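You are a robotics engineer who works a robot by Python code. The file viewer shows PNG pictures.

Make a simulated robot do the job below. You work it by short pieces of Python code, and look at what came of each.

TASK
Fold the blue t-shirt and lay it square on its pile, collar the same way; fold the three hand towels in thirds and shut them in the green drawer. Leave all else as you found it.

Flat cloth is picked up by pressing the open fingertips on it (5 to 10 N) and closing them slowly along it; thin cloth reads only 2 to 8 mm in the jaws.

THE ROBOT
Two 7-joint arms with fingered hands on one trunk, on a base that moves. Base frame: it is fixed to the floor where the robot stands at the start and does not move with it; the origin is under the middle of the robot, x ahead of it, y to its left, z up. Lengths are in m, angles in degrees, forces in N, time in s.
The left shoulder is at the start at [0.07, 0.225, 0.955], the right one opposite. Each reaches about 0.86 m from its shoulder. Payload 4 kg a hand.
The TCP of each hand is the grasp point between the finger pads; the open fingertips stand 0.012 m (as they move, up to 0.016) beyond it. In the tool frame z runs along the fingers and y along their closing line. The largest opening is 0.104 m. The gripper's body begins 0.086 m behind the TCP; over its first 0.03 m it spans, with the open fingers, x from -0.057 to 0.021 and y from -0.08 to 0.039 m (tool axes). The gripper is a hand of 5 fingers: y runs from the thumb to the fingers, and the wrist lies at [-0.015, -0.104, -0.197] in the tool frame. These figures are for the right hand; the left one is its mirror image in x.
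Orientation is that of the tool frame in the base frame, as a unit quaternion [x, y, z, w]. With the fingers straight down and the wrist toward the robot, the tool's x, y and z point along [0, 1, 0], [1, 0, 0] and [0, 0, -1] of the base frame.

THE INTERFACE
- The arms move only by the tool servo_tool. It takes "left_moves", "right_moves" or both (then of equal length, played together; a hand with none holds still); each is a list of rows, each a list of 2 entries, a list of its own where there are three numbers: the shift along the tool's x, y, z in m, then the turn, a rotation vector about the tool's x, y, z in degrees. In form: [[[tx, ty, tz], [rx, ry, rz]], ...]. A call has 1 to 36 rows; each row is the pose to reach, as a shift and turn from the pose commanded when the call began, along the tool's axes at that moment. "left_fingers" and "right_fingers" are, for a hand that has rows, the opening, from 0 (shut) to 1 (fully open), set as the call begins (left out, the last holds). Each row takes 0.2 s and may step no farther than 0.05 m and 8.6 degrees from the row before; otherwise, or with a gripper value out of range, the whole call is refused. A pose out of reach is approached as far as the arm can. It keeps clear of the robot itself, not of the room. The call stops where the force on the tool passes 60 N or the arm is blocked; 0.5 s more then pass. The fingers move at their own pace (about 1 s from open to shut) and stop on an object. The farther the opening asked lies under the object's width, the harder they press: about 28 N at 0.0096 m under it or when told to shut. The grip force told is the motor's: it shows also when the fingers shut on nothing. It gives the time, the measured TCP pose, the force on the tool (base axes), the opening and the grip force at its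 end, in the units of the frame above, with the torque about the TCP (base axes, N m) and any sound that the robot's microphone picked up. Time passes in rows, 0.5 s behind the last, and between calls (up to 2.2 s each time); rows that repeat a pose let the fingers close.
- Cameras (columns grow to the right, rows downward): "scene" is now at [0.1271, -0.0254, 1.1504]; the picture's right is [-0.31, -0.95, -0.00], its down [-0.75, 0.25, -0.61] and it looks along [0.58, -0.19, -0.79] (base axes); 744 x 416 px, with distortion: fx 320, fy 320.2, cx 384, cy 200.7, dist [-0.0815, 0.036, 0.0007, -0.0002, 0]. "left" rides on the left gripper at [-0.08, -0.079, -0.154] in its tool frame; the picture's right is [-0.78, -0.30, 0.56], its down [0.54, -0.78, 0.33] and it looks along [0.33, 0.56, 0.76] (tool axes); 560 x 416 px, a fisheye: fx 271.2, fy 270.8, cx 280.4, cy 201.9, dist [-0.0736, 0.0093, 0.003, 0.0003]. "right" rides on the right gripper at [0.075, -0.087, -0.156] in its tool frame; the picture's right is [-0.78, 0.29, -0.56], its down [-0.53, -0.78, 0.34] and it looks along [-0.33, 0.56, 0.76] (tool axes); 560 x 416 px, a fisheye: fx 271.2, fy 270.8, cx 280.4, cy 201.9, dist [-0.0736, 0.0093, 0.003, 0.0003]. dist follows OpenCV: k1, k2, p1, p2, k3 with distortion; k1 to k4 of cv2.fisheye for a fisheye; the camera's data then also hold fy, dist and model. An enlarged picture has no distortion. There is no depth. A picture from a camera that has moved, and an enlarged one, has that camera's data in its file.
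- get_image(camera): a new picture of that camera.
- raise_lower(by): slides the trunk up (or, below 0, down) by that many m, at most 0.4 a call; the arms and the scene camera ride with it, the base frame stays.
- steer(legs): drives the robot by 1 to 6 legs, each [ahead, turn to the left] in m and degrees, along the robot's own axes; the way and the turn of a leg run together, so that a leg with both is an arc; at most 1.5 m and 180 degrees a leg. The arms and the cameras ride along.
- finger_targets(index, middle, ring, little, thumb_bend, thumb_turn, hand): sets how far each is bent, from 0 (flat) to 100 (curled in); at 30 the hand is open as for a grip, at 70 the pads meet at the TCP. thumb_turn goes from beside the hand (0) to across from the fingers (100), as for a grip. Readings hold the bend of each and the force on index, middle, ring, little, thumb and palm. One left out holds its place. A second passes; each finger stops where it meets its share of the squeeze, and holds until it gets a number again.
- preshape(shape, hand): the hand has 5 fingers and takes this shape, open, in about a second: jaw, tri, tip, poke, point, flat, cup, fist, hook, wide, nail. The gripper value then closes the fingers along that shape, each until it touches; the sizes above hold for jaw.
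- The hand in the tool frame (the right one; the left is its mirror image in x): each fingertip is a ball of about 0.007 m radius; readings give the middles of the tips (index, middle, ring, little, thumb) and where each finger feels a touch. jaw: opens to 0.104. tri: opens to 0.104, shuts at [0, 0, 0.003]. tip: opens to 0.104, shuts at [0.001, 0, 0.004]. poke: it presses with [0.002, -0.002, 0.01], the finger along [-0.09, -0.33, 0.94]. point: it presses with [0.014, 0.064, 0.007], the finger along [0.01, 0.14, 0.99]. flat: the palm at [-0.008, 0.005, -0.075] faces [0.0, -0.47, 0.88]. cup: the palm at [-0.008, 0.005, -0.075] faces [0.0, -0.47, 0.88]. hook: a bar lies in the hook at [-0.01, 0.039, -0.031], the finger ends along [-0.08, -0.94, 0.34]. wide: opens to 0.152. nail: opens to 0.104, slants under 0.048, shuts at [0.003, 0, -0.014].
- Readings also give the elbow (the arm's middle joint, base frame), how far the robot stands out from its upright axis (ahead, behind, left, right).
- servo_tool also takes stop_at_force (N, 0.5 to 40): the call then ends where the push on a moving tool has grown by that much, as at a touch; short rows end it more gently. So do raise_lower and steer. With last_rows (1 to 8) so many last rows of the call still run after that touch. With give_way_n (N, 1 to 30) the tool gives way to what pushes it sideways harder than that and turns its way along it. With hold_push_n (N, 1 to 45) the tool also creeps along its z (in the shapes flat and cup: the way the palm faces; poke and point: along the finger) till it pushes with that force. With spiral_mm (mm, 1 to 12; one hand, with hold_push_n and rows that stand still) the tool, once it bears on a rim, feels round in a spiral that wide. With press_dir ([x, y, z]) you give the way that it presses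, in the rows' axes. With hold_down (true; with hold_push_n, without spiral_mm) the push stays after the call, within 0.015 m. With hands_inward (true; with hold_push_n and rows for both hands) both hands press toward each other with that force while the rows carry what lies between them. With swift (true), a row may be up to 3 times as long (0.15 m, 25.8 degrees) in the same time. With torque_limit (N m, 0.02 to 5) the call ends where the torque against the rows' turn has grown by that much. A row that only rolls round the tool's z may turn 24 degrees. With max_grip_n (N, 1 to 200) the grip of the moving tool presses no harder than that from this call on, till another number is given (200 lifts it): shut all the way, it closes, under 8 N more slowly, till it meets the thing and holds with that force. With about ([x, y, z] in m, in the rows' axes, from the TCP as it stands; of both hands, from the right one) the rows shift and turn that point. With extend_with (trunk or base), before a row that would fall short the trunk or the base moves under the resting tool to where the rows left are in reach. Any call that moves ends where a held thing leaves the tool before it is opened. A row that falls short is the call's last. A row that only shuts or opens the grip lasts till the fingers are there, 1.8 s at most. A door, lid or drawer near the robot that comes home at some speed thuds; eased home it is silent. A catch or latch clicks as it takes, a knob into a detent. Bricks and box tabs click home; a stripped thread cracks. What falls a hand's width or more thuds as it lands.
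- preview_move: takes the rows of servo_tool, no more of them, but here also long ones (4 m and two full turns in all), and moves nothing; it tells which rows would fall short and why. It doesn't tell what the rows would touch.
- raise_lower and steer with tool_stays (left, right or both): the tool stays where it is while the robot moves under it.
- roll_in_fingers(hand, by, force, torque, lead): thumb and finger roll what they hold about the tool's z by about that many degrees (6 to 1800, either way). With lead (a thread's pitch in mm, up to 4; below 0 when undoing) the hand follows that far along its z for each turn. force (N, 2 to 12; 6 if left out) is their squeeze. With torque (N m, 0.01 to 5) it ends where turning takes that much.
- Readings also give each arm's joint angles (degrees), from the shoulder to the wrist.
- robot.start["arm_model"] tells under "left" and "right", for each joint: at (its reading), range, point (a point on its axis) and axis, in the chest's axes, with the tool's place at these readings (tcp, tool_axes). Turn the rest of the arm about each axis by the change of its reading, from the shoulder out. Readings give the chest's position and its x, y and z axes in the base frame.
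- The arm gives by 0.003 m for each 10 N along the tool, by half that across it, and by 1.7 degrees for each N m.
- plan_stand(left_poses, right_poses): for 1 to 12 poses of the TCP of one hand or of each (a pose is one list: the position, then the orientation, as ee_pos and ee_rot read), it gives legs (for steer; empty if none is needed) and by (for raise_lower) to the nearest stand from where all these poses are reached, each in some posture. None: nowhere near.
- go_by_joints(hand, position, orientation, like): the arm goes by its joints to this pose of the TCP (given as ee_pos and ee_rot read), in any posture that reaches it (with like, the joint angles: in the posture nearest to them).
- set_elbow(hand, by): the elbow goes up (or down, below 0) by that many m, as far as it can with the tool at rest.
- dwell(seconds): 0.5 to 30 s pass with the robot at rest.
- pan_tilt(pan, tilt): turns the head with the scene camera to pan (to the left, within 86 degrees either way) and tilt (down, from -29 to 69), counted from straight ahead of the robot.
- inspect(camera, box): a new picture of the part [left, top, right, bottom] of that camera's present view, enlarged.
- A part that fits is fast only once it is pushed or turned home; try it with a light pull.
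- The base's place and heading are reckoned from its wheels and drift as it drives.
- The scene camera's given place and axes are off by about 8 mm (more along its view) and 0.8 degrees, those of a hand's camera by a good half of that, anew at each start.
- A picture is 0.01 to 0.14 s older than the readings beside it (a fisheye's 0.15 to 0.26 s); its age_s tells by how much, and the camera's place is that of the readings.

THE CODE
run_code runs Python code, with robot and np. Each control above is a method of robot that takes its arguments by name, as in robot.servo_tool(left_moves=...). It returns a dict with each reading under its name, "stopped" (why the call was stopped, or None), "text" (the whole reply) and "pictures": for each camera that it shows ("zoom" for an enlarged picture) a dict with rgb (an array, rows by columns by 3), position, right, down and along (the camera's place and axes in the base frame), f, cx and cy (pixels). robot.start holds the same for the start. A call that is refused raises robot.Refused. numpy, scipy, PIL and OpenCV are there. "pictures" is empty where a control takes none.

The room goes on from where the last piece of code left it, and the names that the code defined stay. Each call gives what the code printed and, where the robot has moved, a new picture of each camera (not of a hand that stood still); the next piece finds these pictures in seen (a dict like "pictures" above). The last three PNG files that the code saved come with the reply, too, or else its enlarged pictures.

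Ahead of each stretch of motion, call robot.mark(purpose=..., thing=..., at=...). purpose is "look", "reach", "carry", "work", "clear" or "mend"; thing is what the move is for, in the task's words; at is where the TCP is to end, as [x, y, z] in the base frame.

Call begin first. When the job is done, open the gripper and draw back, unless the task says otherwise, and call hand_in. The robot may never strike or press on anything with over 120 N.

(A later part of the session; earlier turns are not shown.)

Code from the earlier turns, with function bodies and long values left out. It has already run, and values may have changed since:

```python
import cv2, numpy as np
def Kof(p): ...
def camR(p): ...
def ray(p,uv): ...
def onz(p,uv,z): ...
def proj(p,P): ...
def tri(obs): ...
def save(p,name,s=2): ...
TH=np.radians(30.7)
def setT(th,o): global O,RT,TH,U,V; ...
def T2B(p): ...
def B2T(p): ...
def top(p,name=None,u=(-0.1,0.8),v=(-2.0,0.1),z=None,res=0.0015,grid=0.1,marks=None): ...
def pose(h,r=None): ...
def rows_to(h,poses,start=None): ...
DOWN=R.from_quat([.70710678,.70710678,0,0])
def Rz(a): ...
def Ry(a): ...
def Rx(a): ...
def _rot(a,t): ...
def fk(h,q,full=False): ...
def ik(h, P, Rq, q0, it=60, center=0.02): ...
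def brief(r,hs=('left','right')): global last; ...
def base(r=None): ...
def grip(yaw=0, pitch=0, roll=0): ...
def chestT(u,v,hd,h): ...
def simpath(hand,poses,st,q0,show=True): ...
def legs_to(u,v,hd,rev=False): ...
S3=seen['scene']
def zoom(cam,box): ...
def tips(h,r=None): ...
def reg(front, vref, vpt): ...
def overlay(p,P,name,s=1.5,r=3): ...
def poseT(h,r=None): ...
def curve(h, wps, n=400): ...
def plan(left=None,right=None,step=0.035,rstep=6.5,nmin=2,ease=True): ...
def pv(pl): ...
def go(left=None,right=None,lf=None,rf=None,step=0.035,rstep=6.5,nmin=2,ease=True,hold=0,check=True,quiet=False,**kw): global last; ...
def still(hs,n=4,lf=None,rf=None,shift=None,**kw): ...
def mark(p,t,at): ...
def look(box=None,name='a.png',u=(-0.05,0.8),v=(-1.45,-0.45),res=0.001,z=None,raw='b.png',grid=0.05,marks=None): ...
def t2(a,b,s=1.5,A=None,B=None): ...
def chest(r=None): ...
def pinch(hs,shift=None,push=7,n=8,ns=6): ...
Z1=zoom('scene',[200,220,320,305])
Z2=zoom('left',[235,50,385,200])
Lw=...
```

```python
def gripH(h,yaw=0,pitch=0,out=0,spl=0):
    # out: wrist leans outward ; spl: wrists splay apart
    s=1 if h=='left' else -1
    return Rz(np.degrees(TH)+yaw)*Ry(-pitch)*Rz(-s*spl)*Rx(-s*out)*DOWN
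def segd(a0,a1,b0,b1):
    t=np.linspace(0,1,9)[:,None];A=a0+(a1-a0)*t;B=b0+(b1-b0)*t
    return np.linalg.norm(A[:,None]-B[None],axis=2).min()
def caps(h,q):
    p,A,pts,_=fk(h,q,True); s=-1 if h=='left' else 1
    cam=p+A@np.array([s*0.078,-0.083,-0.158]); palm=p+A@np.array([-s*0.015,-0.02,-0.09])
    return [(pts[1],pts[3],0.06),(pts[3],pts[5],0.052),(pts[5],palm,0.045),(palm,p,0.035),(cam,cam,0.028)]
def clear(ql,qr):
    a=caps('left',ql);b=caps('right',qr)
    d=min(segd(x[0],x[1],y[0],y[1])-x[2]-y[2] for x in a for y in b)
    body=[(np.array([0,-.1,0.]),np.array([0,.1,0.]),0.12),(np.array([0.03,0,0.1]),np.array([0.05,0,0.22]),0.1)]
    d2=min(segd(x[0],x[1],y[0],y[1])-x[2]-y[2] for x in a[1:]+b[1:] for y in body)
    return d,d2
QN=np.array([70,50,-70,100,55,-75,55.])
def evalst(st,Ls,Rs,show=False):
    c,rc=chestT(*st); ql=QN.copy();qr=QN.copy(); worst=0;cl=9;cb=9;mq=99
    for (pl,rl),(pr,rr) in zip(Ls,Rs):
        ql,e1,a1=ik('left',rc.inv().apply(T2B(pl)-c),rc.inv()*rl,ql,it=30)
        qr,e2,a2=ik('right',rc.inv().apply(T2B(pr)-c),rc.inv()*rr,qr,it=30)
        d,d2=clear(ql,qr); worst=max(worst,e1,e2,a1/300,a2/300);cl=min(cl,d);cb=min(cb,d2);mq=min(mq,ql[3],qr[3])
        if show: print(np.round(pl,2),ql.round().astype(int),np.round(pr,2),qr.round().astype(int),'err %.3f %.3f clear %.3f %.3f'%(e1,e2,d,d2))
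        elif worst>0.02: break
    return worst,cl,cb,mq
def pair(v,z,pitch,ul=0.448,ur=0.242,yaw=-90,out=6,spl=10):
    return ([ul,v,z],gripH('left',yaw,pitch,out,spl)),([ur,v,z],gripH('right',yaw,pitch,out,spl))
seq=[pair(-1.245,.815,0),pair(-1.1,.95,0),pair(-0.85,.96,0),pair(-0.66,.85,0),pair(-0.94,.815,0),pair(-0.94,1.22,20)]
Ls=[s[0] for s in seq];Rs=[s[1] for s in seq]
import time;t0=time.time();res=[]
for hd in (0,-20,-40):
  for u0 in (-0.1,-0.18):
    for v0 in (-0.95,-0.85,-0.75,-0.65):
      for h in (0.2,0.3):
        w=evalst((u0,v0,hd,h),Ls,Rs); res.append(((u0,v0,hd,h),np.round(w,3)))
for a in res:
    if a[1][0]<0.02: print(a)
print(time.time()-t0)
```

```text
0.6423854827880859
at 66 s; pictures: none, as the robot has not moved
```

```python
evalst((-0.11,-1.03,0,0.2),Ls,Rs,True);print()
evalst((-0.08,-0.85,-20,0.2),Ls,Rs,True);print()
evalst((-0.05,-0.8,-40,0.2),Ls,Rs,True)
```

```text
[ 0.45 -1.25  0.82] [ 75 -22 -89  19 116 -64 -67] [ 0.24 -1.25  0.82] [  72   44 -103  133   52 -114  171] err 0.011 0.011 clear 0.036 0.171
[ 0.45 -1.1   0.95] [ 85   8 -83  59 115 -74 -52] [ 0.24 -1.1   0.95] [ 150  -18 -135  123  130  -59  171] err 0.000 0.000 clear 0.058 0.062
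[ 0.45 -0.85  0.96] [ 83  39 -78  71 119 -87 -66] [ 0.24 -0.85  0.96] [  99  -22  -95   77   95 -114  171] err 0.000 0.041 clear 0.029 0.179
[ 0.45 -0.66  0.85] [ 74  46 -79  47 118 -94 -99] [ 0.24 -0.66  0.85] [  72  -22  -88   67   70 -114  170] err 0.000 0.197 clear 0.105 0.194
[ 0.45 -0.94  0.82] [ 70  27 -80  65 110 -73 -69] [ 0.24 -0.94  0.82] [  76  -19 -105   76   76 -114  171] err 0.000 0.034 clear 0.022 0.202
[ 0.45 -0.94  1.22] [ 98  26 -58  57 130 -96 -52] [ 0.24 -0.94  1.22] [ 163  -22 -115   78  139 -114  143] err 0.000 0.028 clear 0.081 -0.001

[ 0.45 -1.25  0.82] [ 75 -22 -89  11 116 -56 -58] [ 0.24 -1.25  0.82] [  54   53  -80  127   30 -108  130] err 0.018 0.000 clear 0.040 0.195
[ 0.45 -1.1   0.95] [ 88  15 -88  67 111 -61 -32] [ 0.24 -1.1   0.95] [ 111   22 -112  133   83 -102  169] err 0.000 0.000 clear 0.059 0.133
[ 0.45 -0.85  0.96] [ 84  55 -82  99 115 -68 -40] [ 0.24 -0.85  0.96] [ 128  -22 -107  103  114  -88  171] err 0.000 0.015 clear 0.046 0.079
[ 0.45 -0.66  0.85] [ 67  77 -82  95 122 -67 -73] [ 0.24 -0.66  0.85] [  61  -22  -94   95   51 -114  171] err 0.000 0.093 clear 0.068 0.089
[ 0.45 -0.94  0.82] [ 69  39 -84  86 103 -55 -42] [ 0.24 -0.94  0.82] [  76   -2 -106  109   64 -114  171] err 0.000 0.018 clear 0.037 0.141
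[ 0.45 -0.94  1.22] [ 96  41 -60  84 124 -77 -29] [ 0.24 -0.94  1.22] [ 162  -12 -105   94  127 -113  139] err 0.000 0.000 clear 0.059 0.003

[ 0.45 -1.25  0.82] [ 69   7 -71  43  88 -56 -33] [ 0.24 -1.25  0.82] [  59   37  -81  114   27 -100  113] err 0.000 0.000 clear 0.059 0.243
[ 0.45 -1.1   0.95] [ 74  38 -68  89  90 -66 -12] [ 0.24 -1.1   0.95] [ 105   15 -105  125   72 -102  151] err 0.000 0.000 clear 0.059 0.142
[ 0.45 -0.85  0.96] [ 62  83 -60 118 110 -63 -28] [ 0.24 -0.85  0.96] [  99  -22  -92  110   85 -114  171] err 0.000 0.021 clear 0.012 0.014
[ 0.45 -0.66  0.85] [ 56 108 -86 113 133 -49 -79] [ 0.24 -0.66  0.85] [ -16  -22  -94   98  -58 -114  105] err 0.000 0.088 clear 0.055 0.007
[ 0.45 -0.94  0.82] [ 58  63 -77 106  94 -47 -26] [ 0.24 -0.94  0.82] [  -9  -22  -60  110  -62 -110   72] err 0.000 0.000 clear 0.059 0.076
[ 0.45 -0.94  1.22] [ 91  65 -51 104 119 -74 -13] [ 0.24 -0.94  1.22] [  26  -22  -72  132  -83 -114   33] err 0.000 0.143 clear 0.075 -0.016
at 66 s; pictures: none, as the robot has not moved
```

```python
b=base();st=(b[0],b[1],b[2],0.2)
Ls=[([.435,-1.241,.815],grip(-80)),([.435,-1.1,1.0],grip(-85)),([.435,-.94,1.04],grip(-88,5)),([.435,-.675,.86],grip(-88,20))]
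Rs=[([.245,-1.241,.815],grip(80)),([.245,-1.1,1.0],grip(80,10)),([.245,-.94,1.04],grip(80,20)),([.245,-.675,.86],grip(80,30))]
evalst(st,Ls,Rs,True)
print('pick')
for hd in (0,-10,-20,-30):
  for yw in (-65,-75):
    Ls=[([.44,-.93,.815],grip(-85))];Rs=[([.25,-.93,.815],gripH('right',yw,0,0))]
    print(hd,yw,end=' ');evalst((b[0],b[1],hd,0.25),Ls,Rs,True)
print('fence',B2T(onz(S3,[(632,335),(665,410)],0.03)))
```

```text
[ 0.44 -1.24  0.82] [ 69  -8 -81  53  81 -52 -25] [ 0.24 -1.24  0.82] [ 53  75 -79 126  91 -45 -40] err 0.000 0.000 clear 0.070 0.218
[ 0.44 -1.1   1.  ] [ 82  16 -71  80  94 -71 -23] [ 0.24 -1.1   1.  ] [ 73  57 -66 136  93 -56  -4] err 0.000 0.000 clear 0.093 0.119
[ 0.44 -0.94  1.04] [ 80  38 -62  88 107 -79 -39] [ 0.24 -0.94  1.04] [ 78  29 -71 129  71 -53  21] err 0.000 0.000 clear 0.119 0.107
[ 0.44 -0.68  0.86] [ 54  54 -50  55 125 -90 -95] [ 0.24 -0.68  0.86] [ 55 -12 -88  82  32 -29  25] err 0.000 0.000 clear 0.120 0.195
pick
0 -65 [ 0.44 -0.93  0.82] [ 60  35 -75  78  96 -56 -54] [ 0.25 -0.93  0.82] [  70  -18 -109   81   66 -112  169] err 0.000 0.000 clear 0.021 0.188
0 -75 [ 0.44 -0.93  0.82] [ 60  35 -75  78  96 -56 -54] [ 0.25 -0.93  0.82] [  68  -19 -105   74   67 -114  171] err 0.000 0.007 clear -0.004 0.199
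-10 -65 [ 0.44 -0.93  0.82] [ 56  51 -74  88  97 -51 -51] [ 0.25 -0.93  0.82] [  63  -22 -104   79   52 -114  158] err 0.000 0.013 clear 0.014 0.167
-10 -75 [ 0.44 -0.93  0.82] [ 56  51 -74  88  97 -51 -51] [ 0.25 -0.93  0.82] [  63  -22 -103   76   58 -114  166] err 0.000 0.017 clear -0.004 0.175
-20 -65 [ 0.44 -0.93  0.82] [ 51  66 -74  97 101 -44 -50] [ 0.25 -0.93  0.82] [  52  -22  -99   82   34 -114  145] err 0.000 0.034 clear 0.025 0.146
-20 -75 [ 0.44 -0.93  0.82] [ 51  66 -74  97 101 -44 -50] [ 0.25 -0.93  0.82] [  55  -22  -99   80   42 -114  156] err 0.000 0.041 clear 0.019 0.152
-30 -65 [ 0.44 -0.93  0.82] [ 46  82 -76 103 110 -34 -55] [ 0.25 -0.93  0.82] [  25  -22  -91   83   -8 -114  118] err 0.000 0.058 clear 0.066 0.119
-30 -75 [ 0.44 -0.93  0.82] [ 46  82 -76 103 110 -34 -55] [ 0.25 -0.93  0.82] [  37  -22  -92   81   16 -114  135] err 0.000 0.067 clear 0.047 0.139
fence [[ 0.2196 -2.072   0.03  ]
 [-0.0422 -2.0506  0.03  ]]
at 66 s; pictures: none, as the robot has not moved
```

```python
mark('reach','blue t-shirt hem',[0.245,-1.241,0.815])
try:
    r=robot.go_by_joints(hand='right',position=T2B([0.245,-1.245,0.94]).tolist(),orientation=grip(80).as_quat().tolist(),like=[65,70,-72,135,93,-55,-25])
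    brief(r)
except robot.Refused as e: print('refused',e)
```

```text
t=71.0 stopped=None
left T=[ 0.2149 -0.7895  0.94  ] F=[ 1.   1.2 -0.7] w=0.0116 g=0.0 ff=[0.0, 0.0, 0.0, 0.0, 0.0, 0.1] q=[70, 73, -66, 140, 82, -94, 65]
right T=[ 0.2451 -1.2453  0.9402] F=[ 1.3  4.5 -1. ] w=0.0436 g=0.1 ff=[0.0, 0.0, 0.0, 0.0, 0.0, 0.0] q=[60, 79, -62, 132, 104, -61, -33]
at 71 s; pictures: scene, right
```

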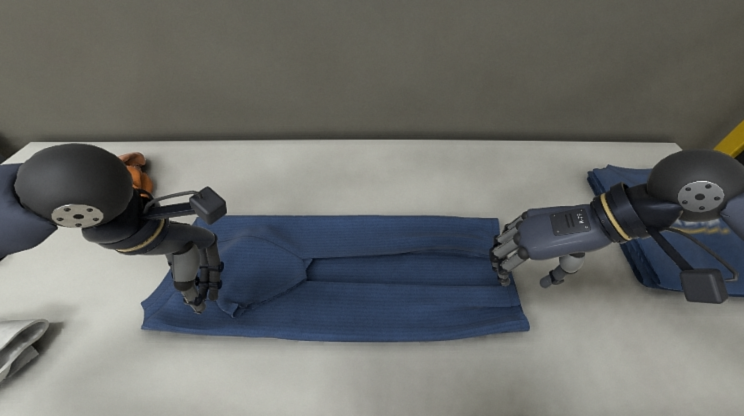

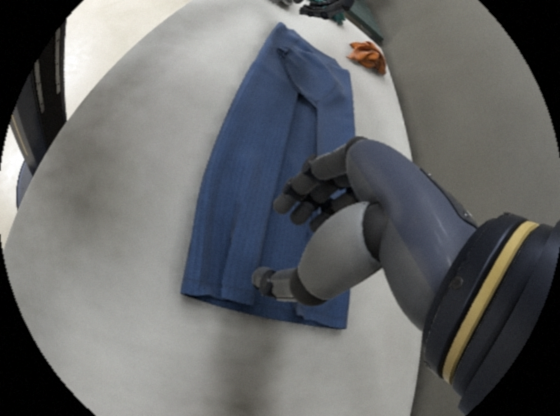

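```python
mark('reach','blue t-shirt hem',[0.436,-1.24,0.815])
Lw=[([0.38,-1.05,0.94],grip(-50,-8)),([0.436,-1.232,0.885],grip(-84)),([0.436,-1.24,0.822],grip(-84))]
Rw=[([0.248,-1.242,0.91],grip(82)),([0.25,-1.24,0.875],grip(84)),([0.25,-1.24,0.822],grip(84))]
r=go(Lw,Rw,lf=0.65,rf=0.65,step=0.035)
r=still(('left','right'),n=7,hold_push_n=8)
print(B2T(tips('left')));print(B2T(tips('right')))
```

```text
t=75.0 stopped=None
left T=[ 0.4352 -1.241   0.8213] F=[-3.3  3.   2.9] w=0.0664 g=0.1 ff=[0.0, 0.0, 0.0, 0.1, 0.0, 0.0] q=[72, -8, -85, 51, 90, -52, -32]
right T=[ 0.2495 -1.24    0.8215] F=[ 1.   4.5 -0.1] w=0.0689 g=0.0 ff=[0.0, 0.1, 0.1, 0.0, 0.1, 0.0] q=[48, 72, -70, 124, 94, -50, -44]
  | left joints allow a turn about the tool's z of: [20.0, -90.0] | right joints allow a turn about the tool's z of: [70.0, -180.0]
t=77.1 stopped=None
left T=[ 0.4348 -1.2408  0.8156] F=[-4.3  3.   5.8] w=0.0665 g=0.1 ff=[0.1, 0.1, 0.0, 0.0, 0.0, 0.0] q=[71, -8, -85, 51, 89, -51, -32]
right T=[ 0.2495 -1.2389  0.8157] F=[1.6 4.4 8. ] w=0.0669 g=0.1 ff=[0.0, 0.1, 0.0, 0.0, 0.0, 0.0] q=[47, 72, -71, 123, 93, -49, -44]
  | left joints allow a turn about the tool's z of: [20.0, -90.0] | right joints allow a turn about the tool's z of: [120.0, -180.0]
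[[ 0.4334 -1.2817  0.812 ]
 [ 0.45   -1.2805  0.8114]
 [ 0.466  -1.2784  0.815 ]
 [ 0.4805 -1.278   0.8281]
 [ 0.4304 -1.1986  0.8129]]
[[ 0.2485 -1.1974  0.8117]
 [ 0.2654 -1.1997  0.8124]
 [ 0.2813 -1.2013  0.8162]
 [ 0.2959 -1.2045  0.8283]
 [ 0.2442 -1.2804  0.8123]]
at 77 s; pictures: scene, right, left
```

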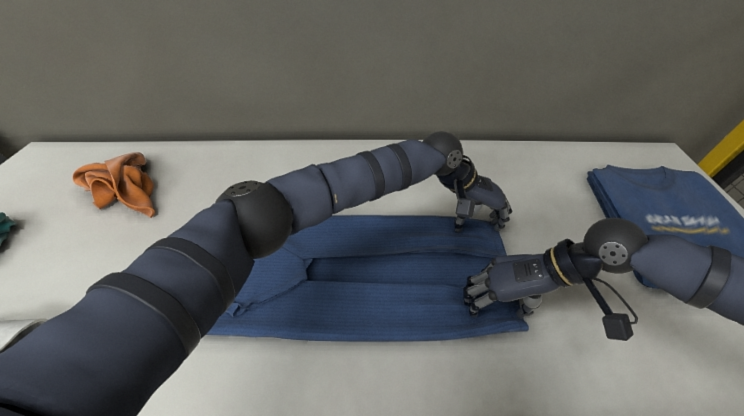

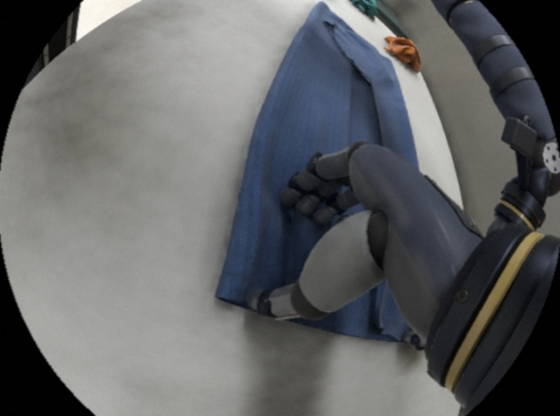

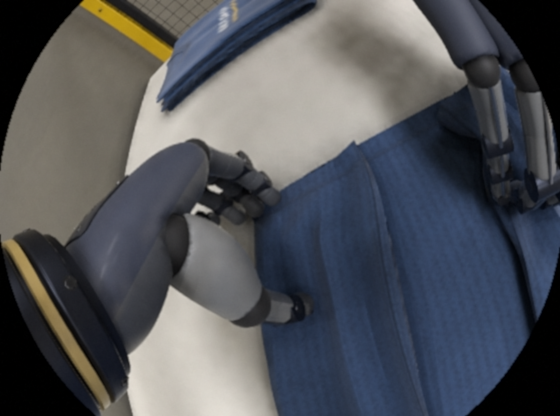

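```python
mark('work','blue t-shirt hem',[0.436,-1.16,0.90])
r=pinch(('left','right'),{'left':[0,0.027,0],'right':[0,0.032,0]},push=8,n=9,ns=7)
Lw=[([0.435,-1.205,0.85],grip(-84)),([0.435,-1.175,0.905],grip(-84))]
Rw=[([0.25,-1.200,0.85],grip(84)),([0.25,-1.172,0.905],grip(84,3))]
r=go(Lw,Rw,lf=0,rf=0,step=0.025,max_grip_n=28)
save(zoom('scene',[400,170,620,350]),'a.png',1.5)
```

```text
t=79.4 stopped=None
left T=[ 0.4348 -1.2144  0.8156] F=[-2.8  1.1  8.4] w=0.0186 g=0.2 ff=[0.0, 0.0, 0.1, 0.0, 0.1, 0.1] q=[70, -3, -85, 57, 88, -51, -31]
right T=[ 0.2487 -1.207   0.8158] F=[1.4 4.3 8.4] w=0.0200 g=0.1 ff=[0.0, 0.0, 0.1, 0.1, 0.1, 0.0] q=[48, 67, -71, 125, 87, -50, -37]
  | left joints allow a turn about the tool's z of: [30.0, -100.0] | right joints allow a turn about the tool's z of: [110.0, -190.0]
t=81.2 stopped=None
left T=[ 0.4359 -1.1747  0.9017] F=[-5.3  0.4  1.2] w=0.0000 g=27.6 ff=[0.0, 0.0, 0.0, 0.0, 0.0, 0.1] q=[78, 6, -82, 70, 91, -58, -24]
right T=[ 0.2508 -1.1722  0.9012] F=[ 2.8  4.3 -1.3] w=0.0000 g=28.0 ff=[0.0, 0.1, 0.0, 0.0, 0.0, 0.1] q=[56, 65, -65, 131, 92, -58, -26]
  | left joints allow a turn about the tool's z of: [50.0, -130.0] | right joints allow a turn about the tool's z of: [30.0, -190.0]
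at 82 s; pictures: scene, right, left, a.png
```

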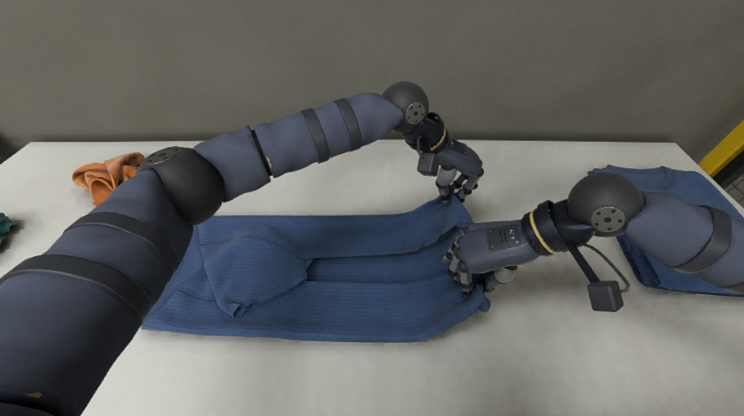

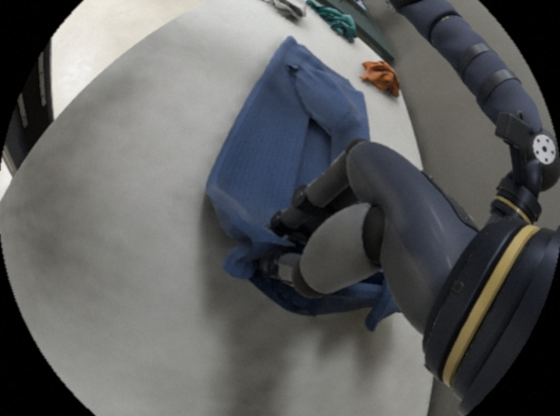

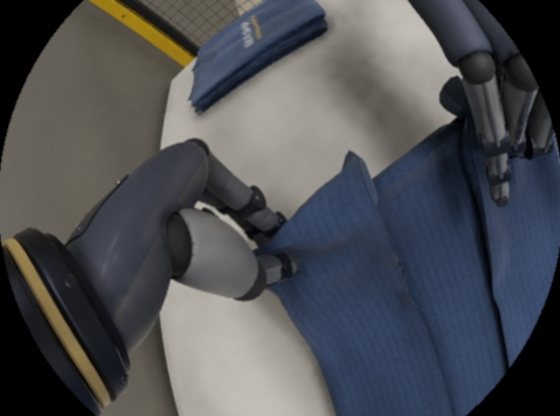

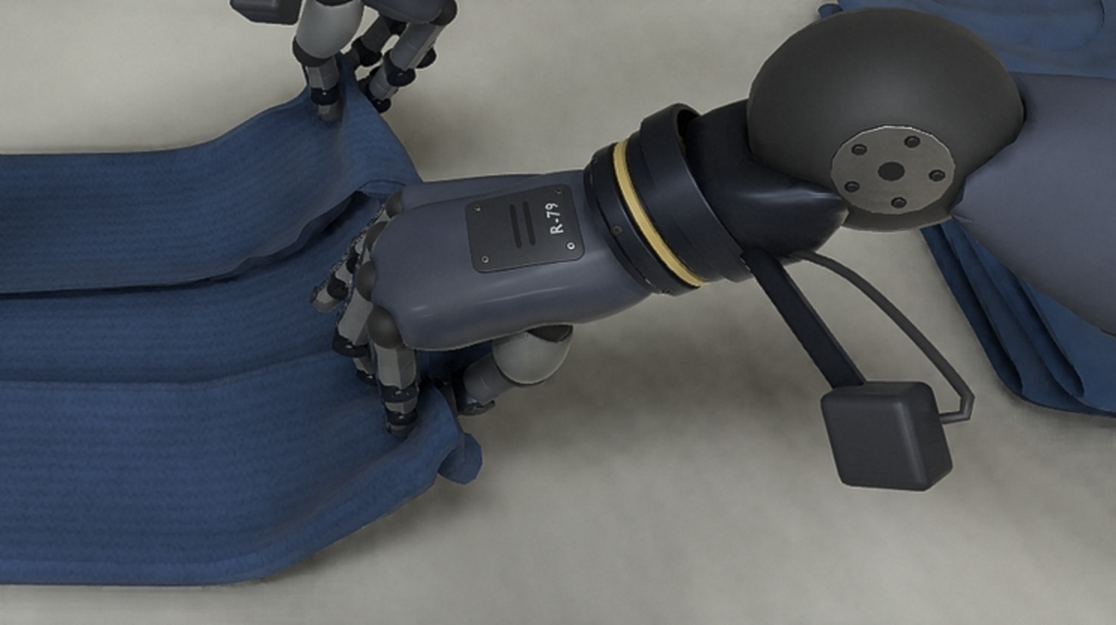

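```python
Z1=zoom('right',[195,165,415,345]);Z2=zoom('left',[230,60,540,330])
save(Z1,'a.png',1.7);save(Z2,'b.png',1.7)
```

```text
at 82 s; pictures: a.png, b.png
```

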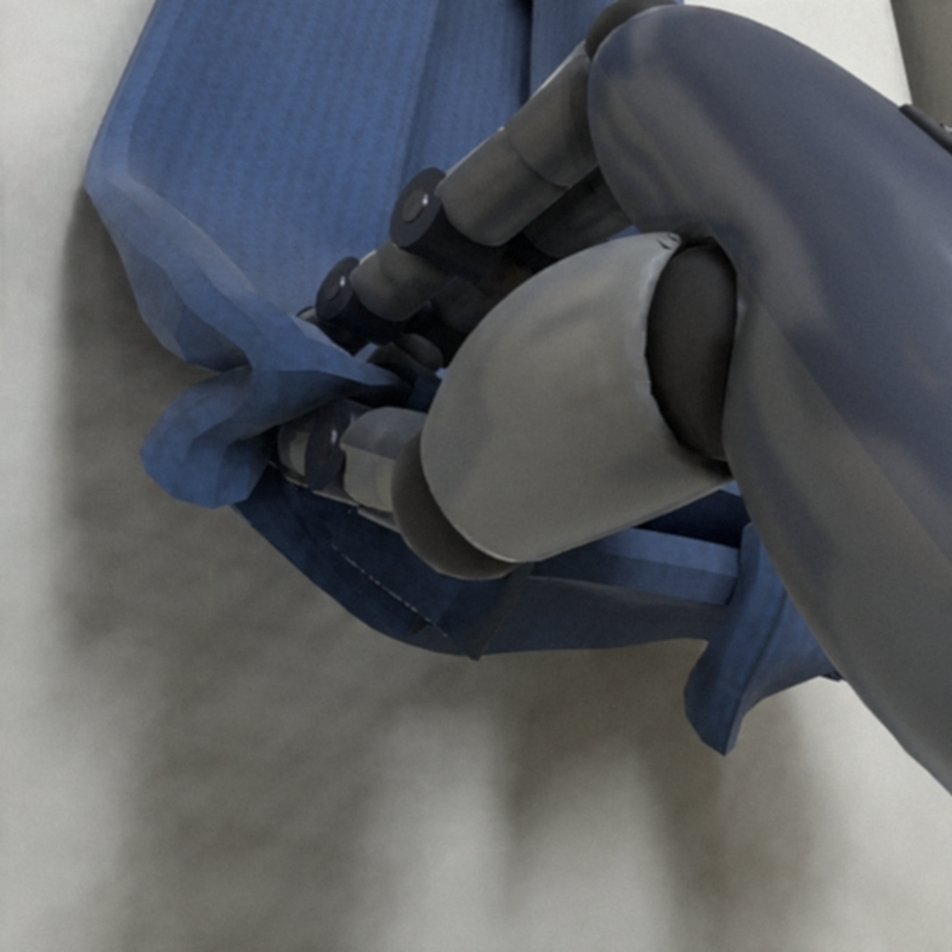

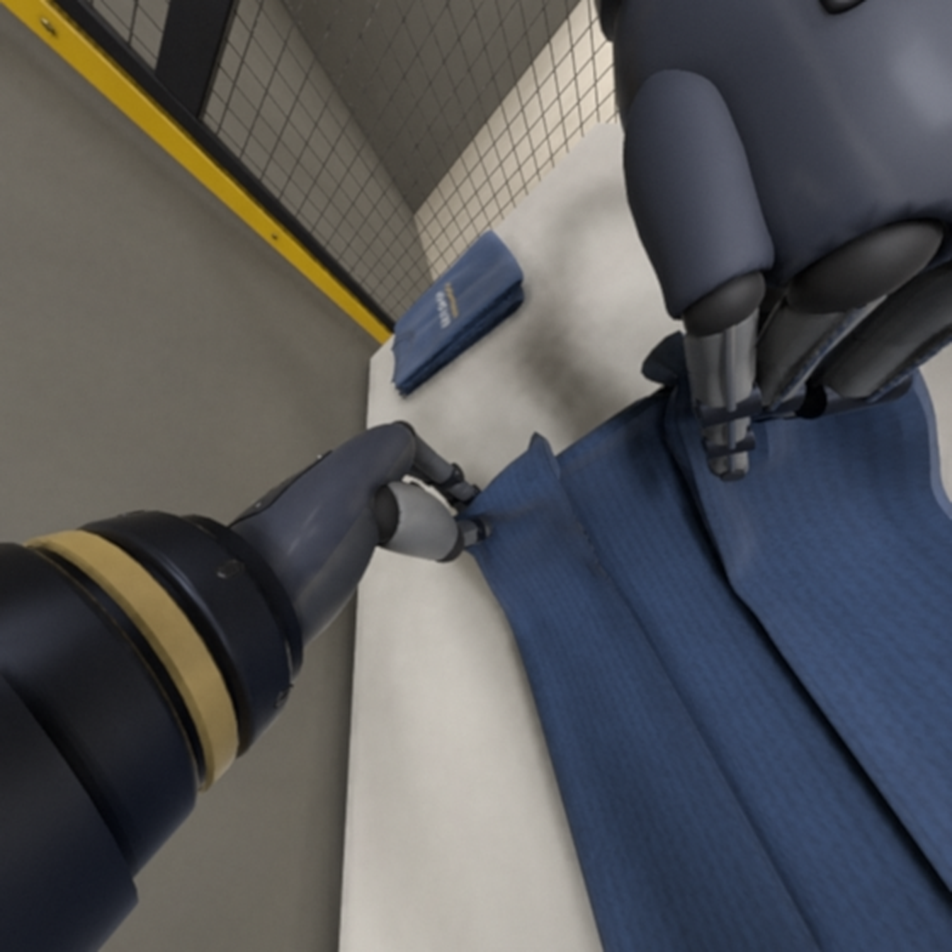

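```python
mark('work','blue t-shirt hem',[0.442,-0.68,0.86])
Lw=[([0.440,-1.10,0.985],grip(-85,0)),([0.442,-1.02,1.025],grip(-86,2)),([0.442,-0.93,1.035],grip(-87,6)),([0.442,-0.83,1.01],grip(-88,12)),([0.442,-0.735,0.935],grip(-88,18)),([0.442,-0.685,0.862],grip(-88,22))]
Rw=[([0.247,-1.10,0.985],grip(84,6)),([0.246,-1.02,1.025],grip(84,9)),([0.246,-0.93,1.035],grip(84,12)),([0.246,-0.83,1.01],grip(84,15)),([0.246,-0.735,0.935],grip(84,18)),([0.246,-0.682,0.858],grip(84,20))]
print(pv(plan(Lw,Rw,0.035)))
for pe in (15,10,5,0):
    Rt=[(p,grip(84,pe*(i+1)/6)) for i,(p,_) in enumerate(Rw)]
    print(pe,pv(plan(Lw,Rt,0.035)))
```

```text
['every row is in reach']
15 ['every row is in reach']
10 ['every row is in reach']
5 ["right hand would fall short: row 18, 19 (row 18: the arm would meet the robot's body; short by 0.01 m and 0.0 degrees; no clear posture reaches the last pose from here; it does with the tool turned by [14.0, 6.0, 0.0] degrees about the base axes; with extend_with the robot looks for a place from which the rows are in reach)"]
0 ["right hand would fall short: row 18, 19 (row 18: the arm would meet the robot's body; short by 0.034 m and 0.0 degrees; no clear posture reaches the last pose from here; it does with the tool turned by [11.0, 28.0, 0.0] degrees about the base axes; with extend_with the robot looks for a place from which the rows are in reach)"]
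at 82 s; pictures: scene
```

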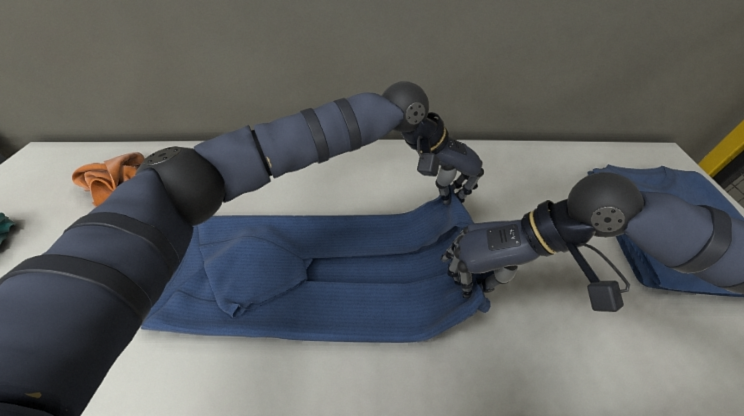

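```python
Rt=[(p,grip(84,3+9*(i+1)/6)) for i,(p,_) in enumerate(Rw)]
r=go(Lw,Rt,step=0.035)
S,Z=look([100,150,540,415])
```

```text
t=86.2 stopped=None
left T=[ 0.4394 -0.6849  0.8639] F=[-4.8  1.6  3.2] w=0.0000 g=28.5 ff=[0.1, 0.0, 0.1, 0.1, 0.1, 0.0] q=[57, 54, -57, 54, 130, -88, -96]
right T=[ 0.2464 -0.6821  0.8595] F=[ 2.3  4.3 -1.9] w=0.0000 g=27.5 ff=[0.0, 0.0, 0.0, 0.1, 0.0, 0.0] q=[69, -19, -93, 74, 59, -40, 14]
  | left joints allow a turn about the tool's z of: [70.0, -260.0] | right joints allow a turn about the tool's z of: [10.0, -10.0]
at 86 s; pictures: scene, right, left, a.png, b.png
```

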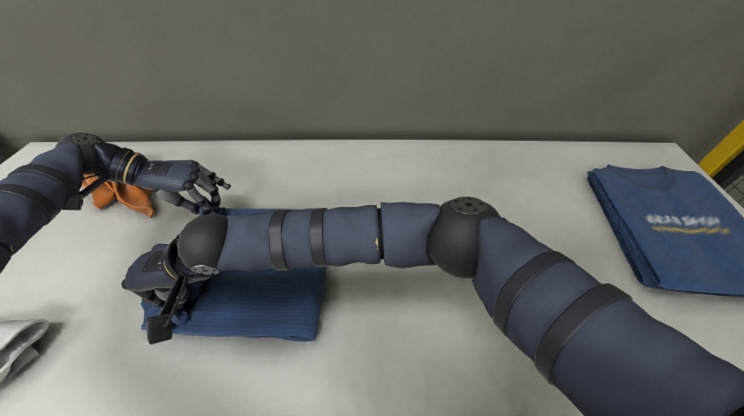

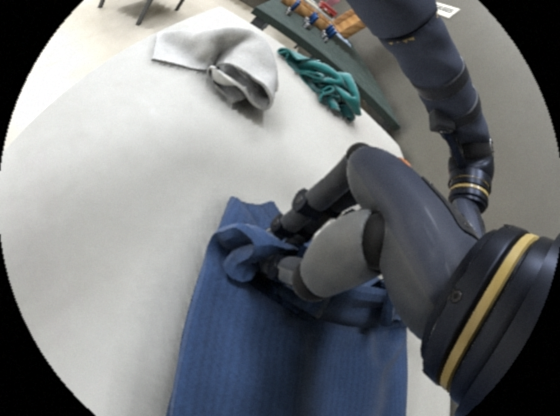

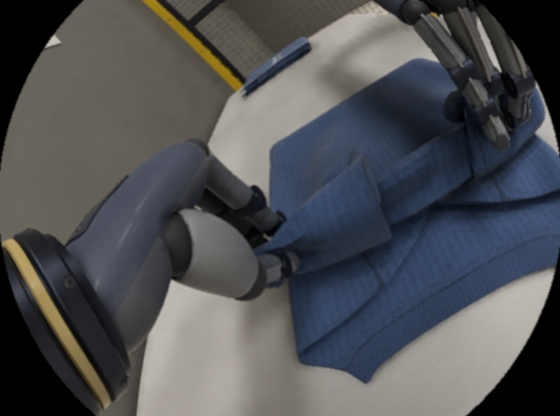

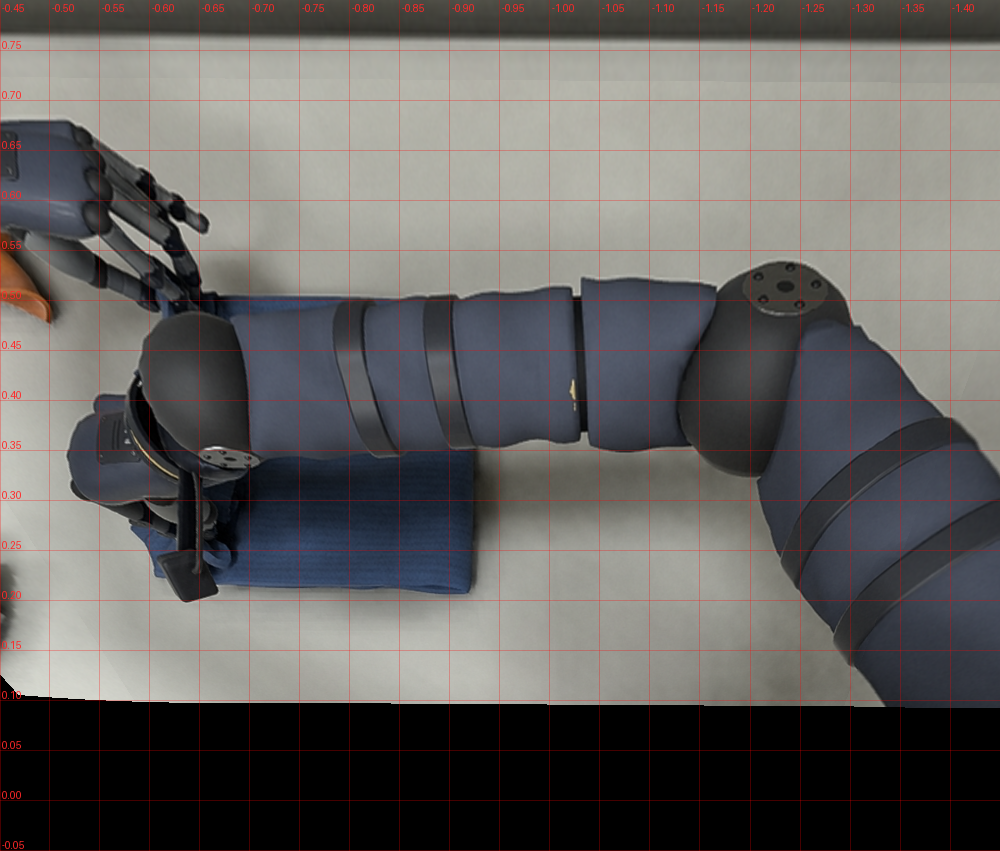

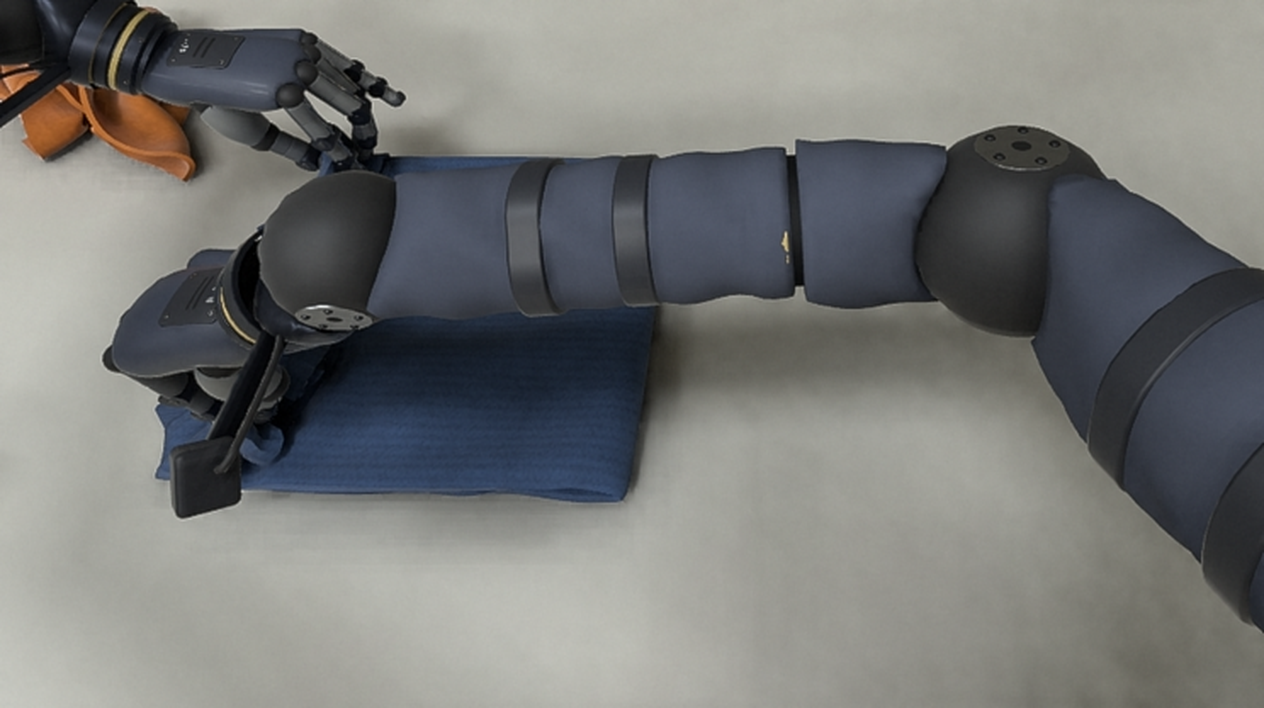

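```python
mark('clear','blue t-shirt',[0.44,-0.60,0.93])
Lw=[([0.440,-0.682,0.852],grip(-88,18)),([0.440,-0.665,0.846],grip(-88,6)),([0.440,-0.615,0.843],grip(-86,-4)),([0.435,-0.585,0.846],grip(-84,-8)),([0.42,-0.585,0.93],grip(-80,-4))]
Rw=[([0.246,-0.680,0.852],grip(84,14)),([0.246,-0.665,0.851],grip(84,18)),([0.246,-0.620,0.853],grip(84,28)),([0.246,-0.595,0.858],grip(84,34)),([0.24,-0.62,0.94],grip(80,34))]
r=go(Lw,Rw,lf=0.42,rf=0.42,step=0.02,rstep=4)
```

```text
NOT RUN ["right hand would fall short: row 6, 7, 8, 9, 10, 11, 12, 13, 14 (row 6: the arm would meet the robot's body; short by 0.016 m and 3.0 degrees; the last pose is in reach with the trunk moved by -0.15 m; with extend_with the robot looks for a place from which the rows are in reach)"]
Traceback (most recent call last):
  File "code46", line 5, in <module>
    r=go(Lw,Rw,lf=0.42,rf=0.42,step=0.02,rstep=4)
  File "code15", line 43, in go
    print('NOT RUN',ls); raise RuntimeError('short')
                         ^^^^^^^^^^^^^^^^^^^^^^^^^^^
RuntimeError: short
at 86 s; pictures: scene
```

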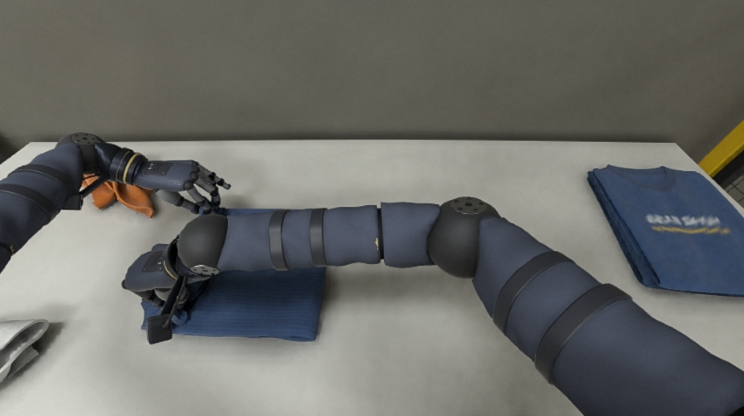

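```python
Rw=[([0.246,-0.682,0.852],grip(84,12)),([0.246,-0.678,0.851],grip(84,13)),([0.246,-0.675,0.865],grip(84,15)),([0.246,-0.70,0.91],grip(80,15)),([0.25,-0.80,0.96],grip(65,8))]
Lw[-1]=([0.42,-0.585,0.94],grip(-78,-4))
r=go(Lw,Rw,lf=0.42,rf=0.42,step=0.022,rstep=4.5)
S,Z=look([100,150,540,415])
```

```text
t=89.8 stopped=None
left T=[ 0.4207 -0.5838  0.9402] F=[-2.3  1.4  2.6] w=0.0440 g=0.1 ff=[0.0, 0.0, 0.0, 0.1, 0.0, 0.0] q=[71, 66, -62, 68, 112, -89, -78]
right T=[ 0.2494 -0.8005  0.9588] F=[ 1.5  3.5 -0.8] w=0.0450 g=0.1 ff=[0.0, 0.0, 0.0, 0.0, 0.1, 0.1] q=[84, -3, -88, 106, 51, -62, 51]
  | left joints allow a turn about the tool's z of: [90.0, -240.0] | right joints allow a turn about the tool's z of: [60.0, -100.0]
at 90 s; pictures: scene, right, left, a.png, b.png
```

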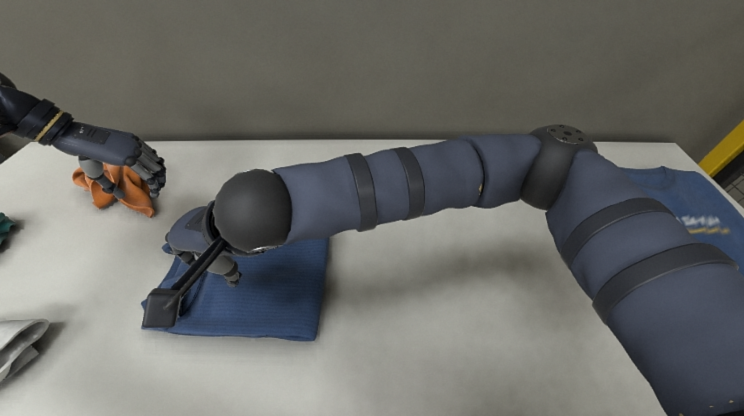

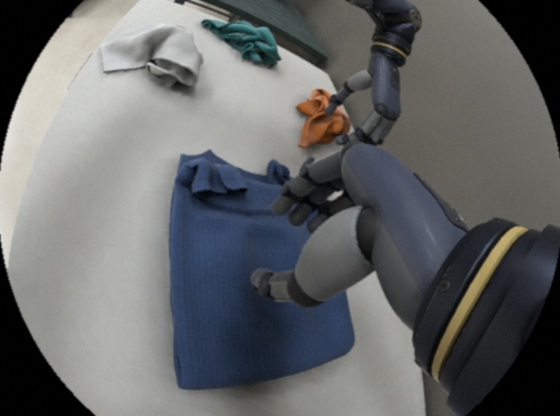

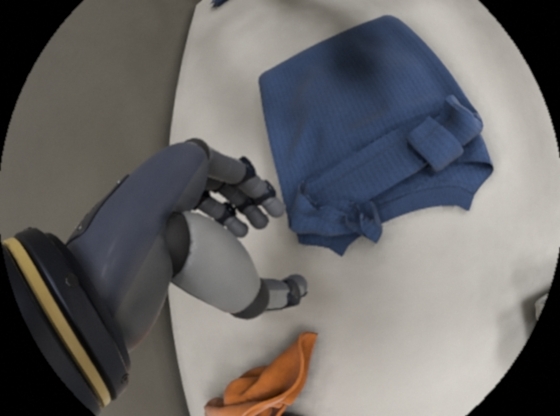

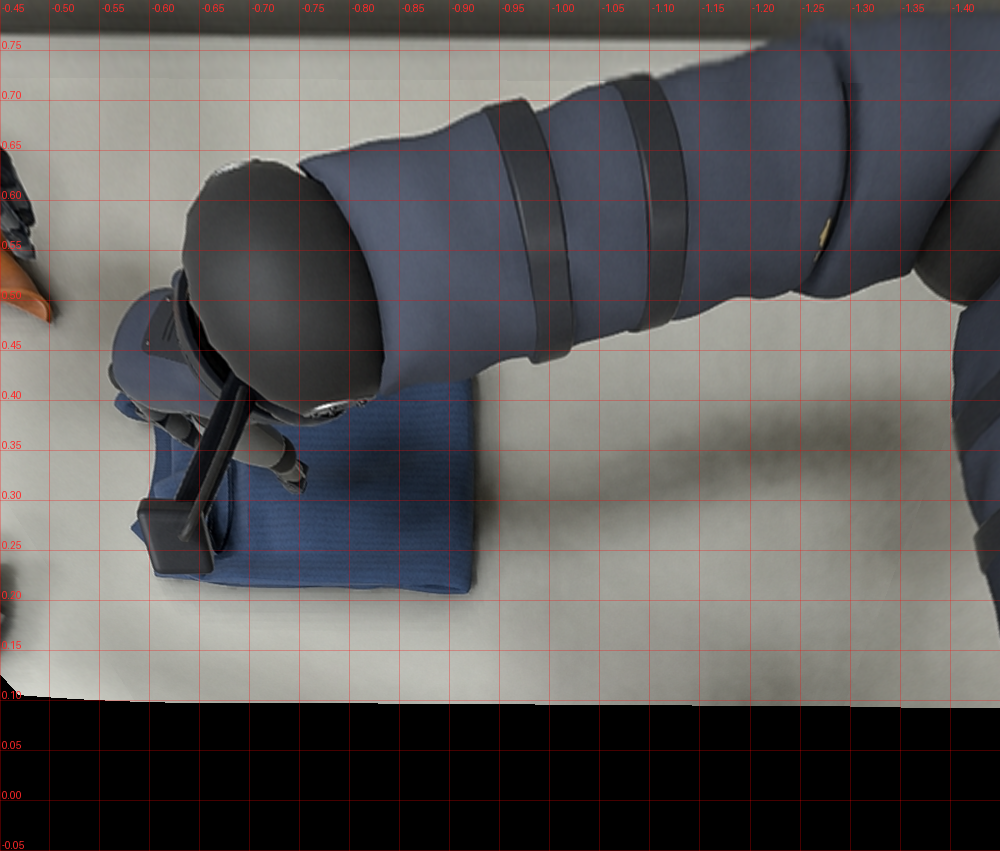

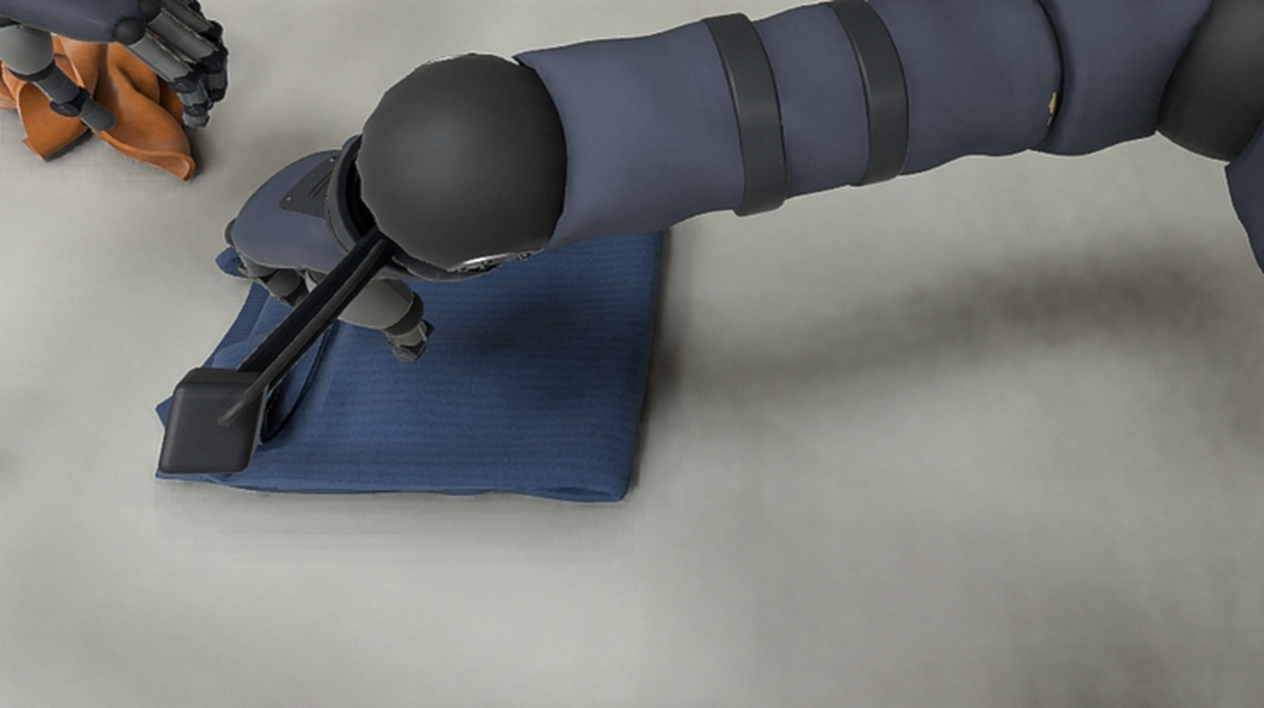

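```python
Z1=zoom('left',[280,85,500,265]);Z2=zoom('right',[160,135,310,235])
save(Z1,'a.png',1.7);save(Z2,'b.png',1.7)
top([Z1],'c.png',u=(0.15,0.55),v=(-0.85,-0.5),res=0.0005,z=0.835,grid=0.05);
```

```text
at 90 s; pictures: a.png, b.png, c.png
```

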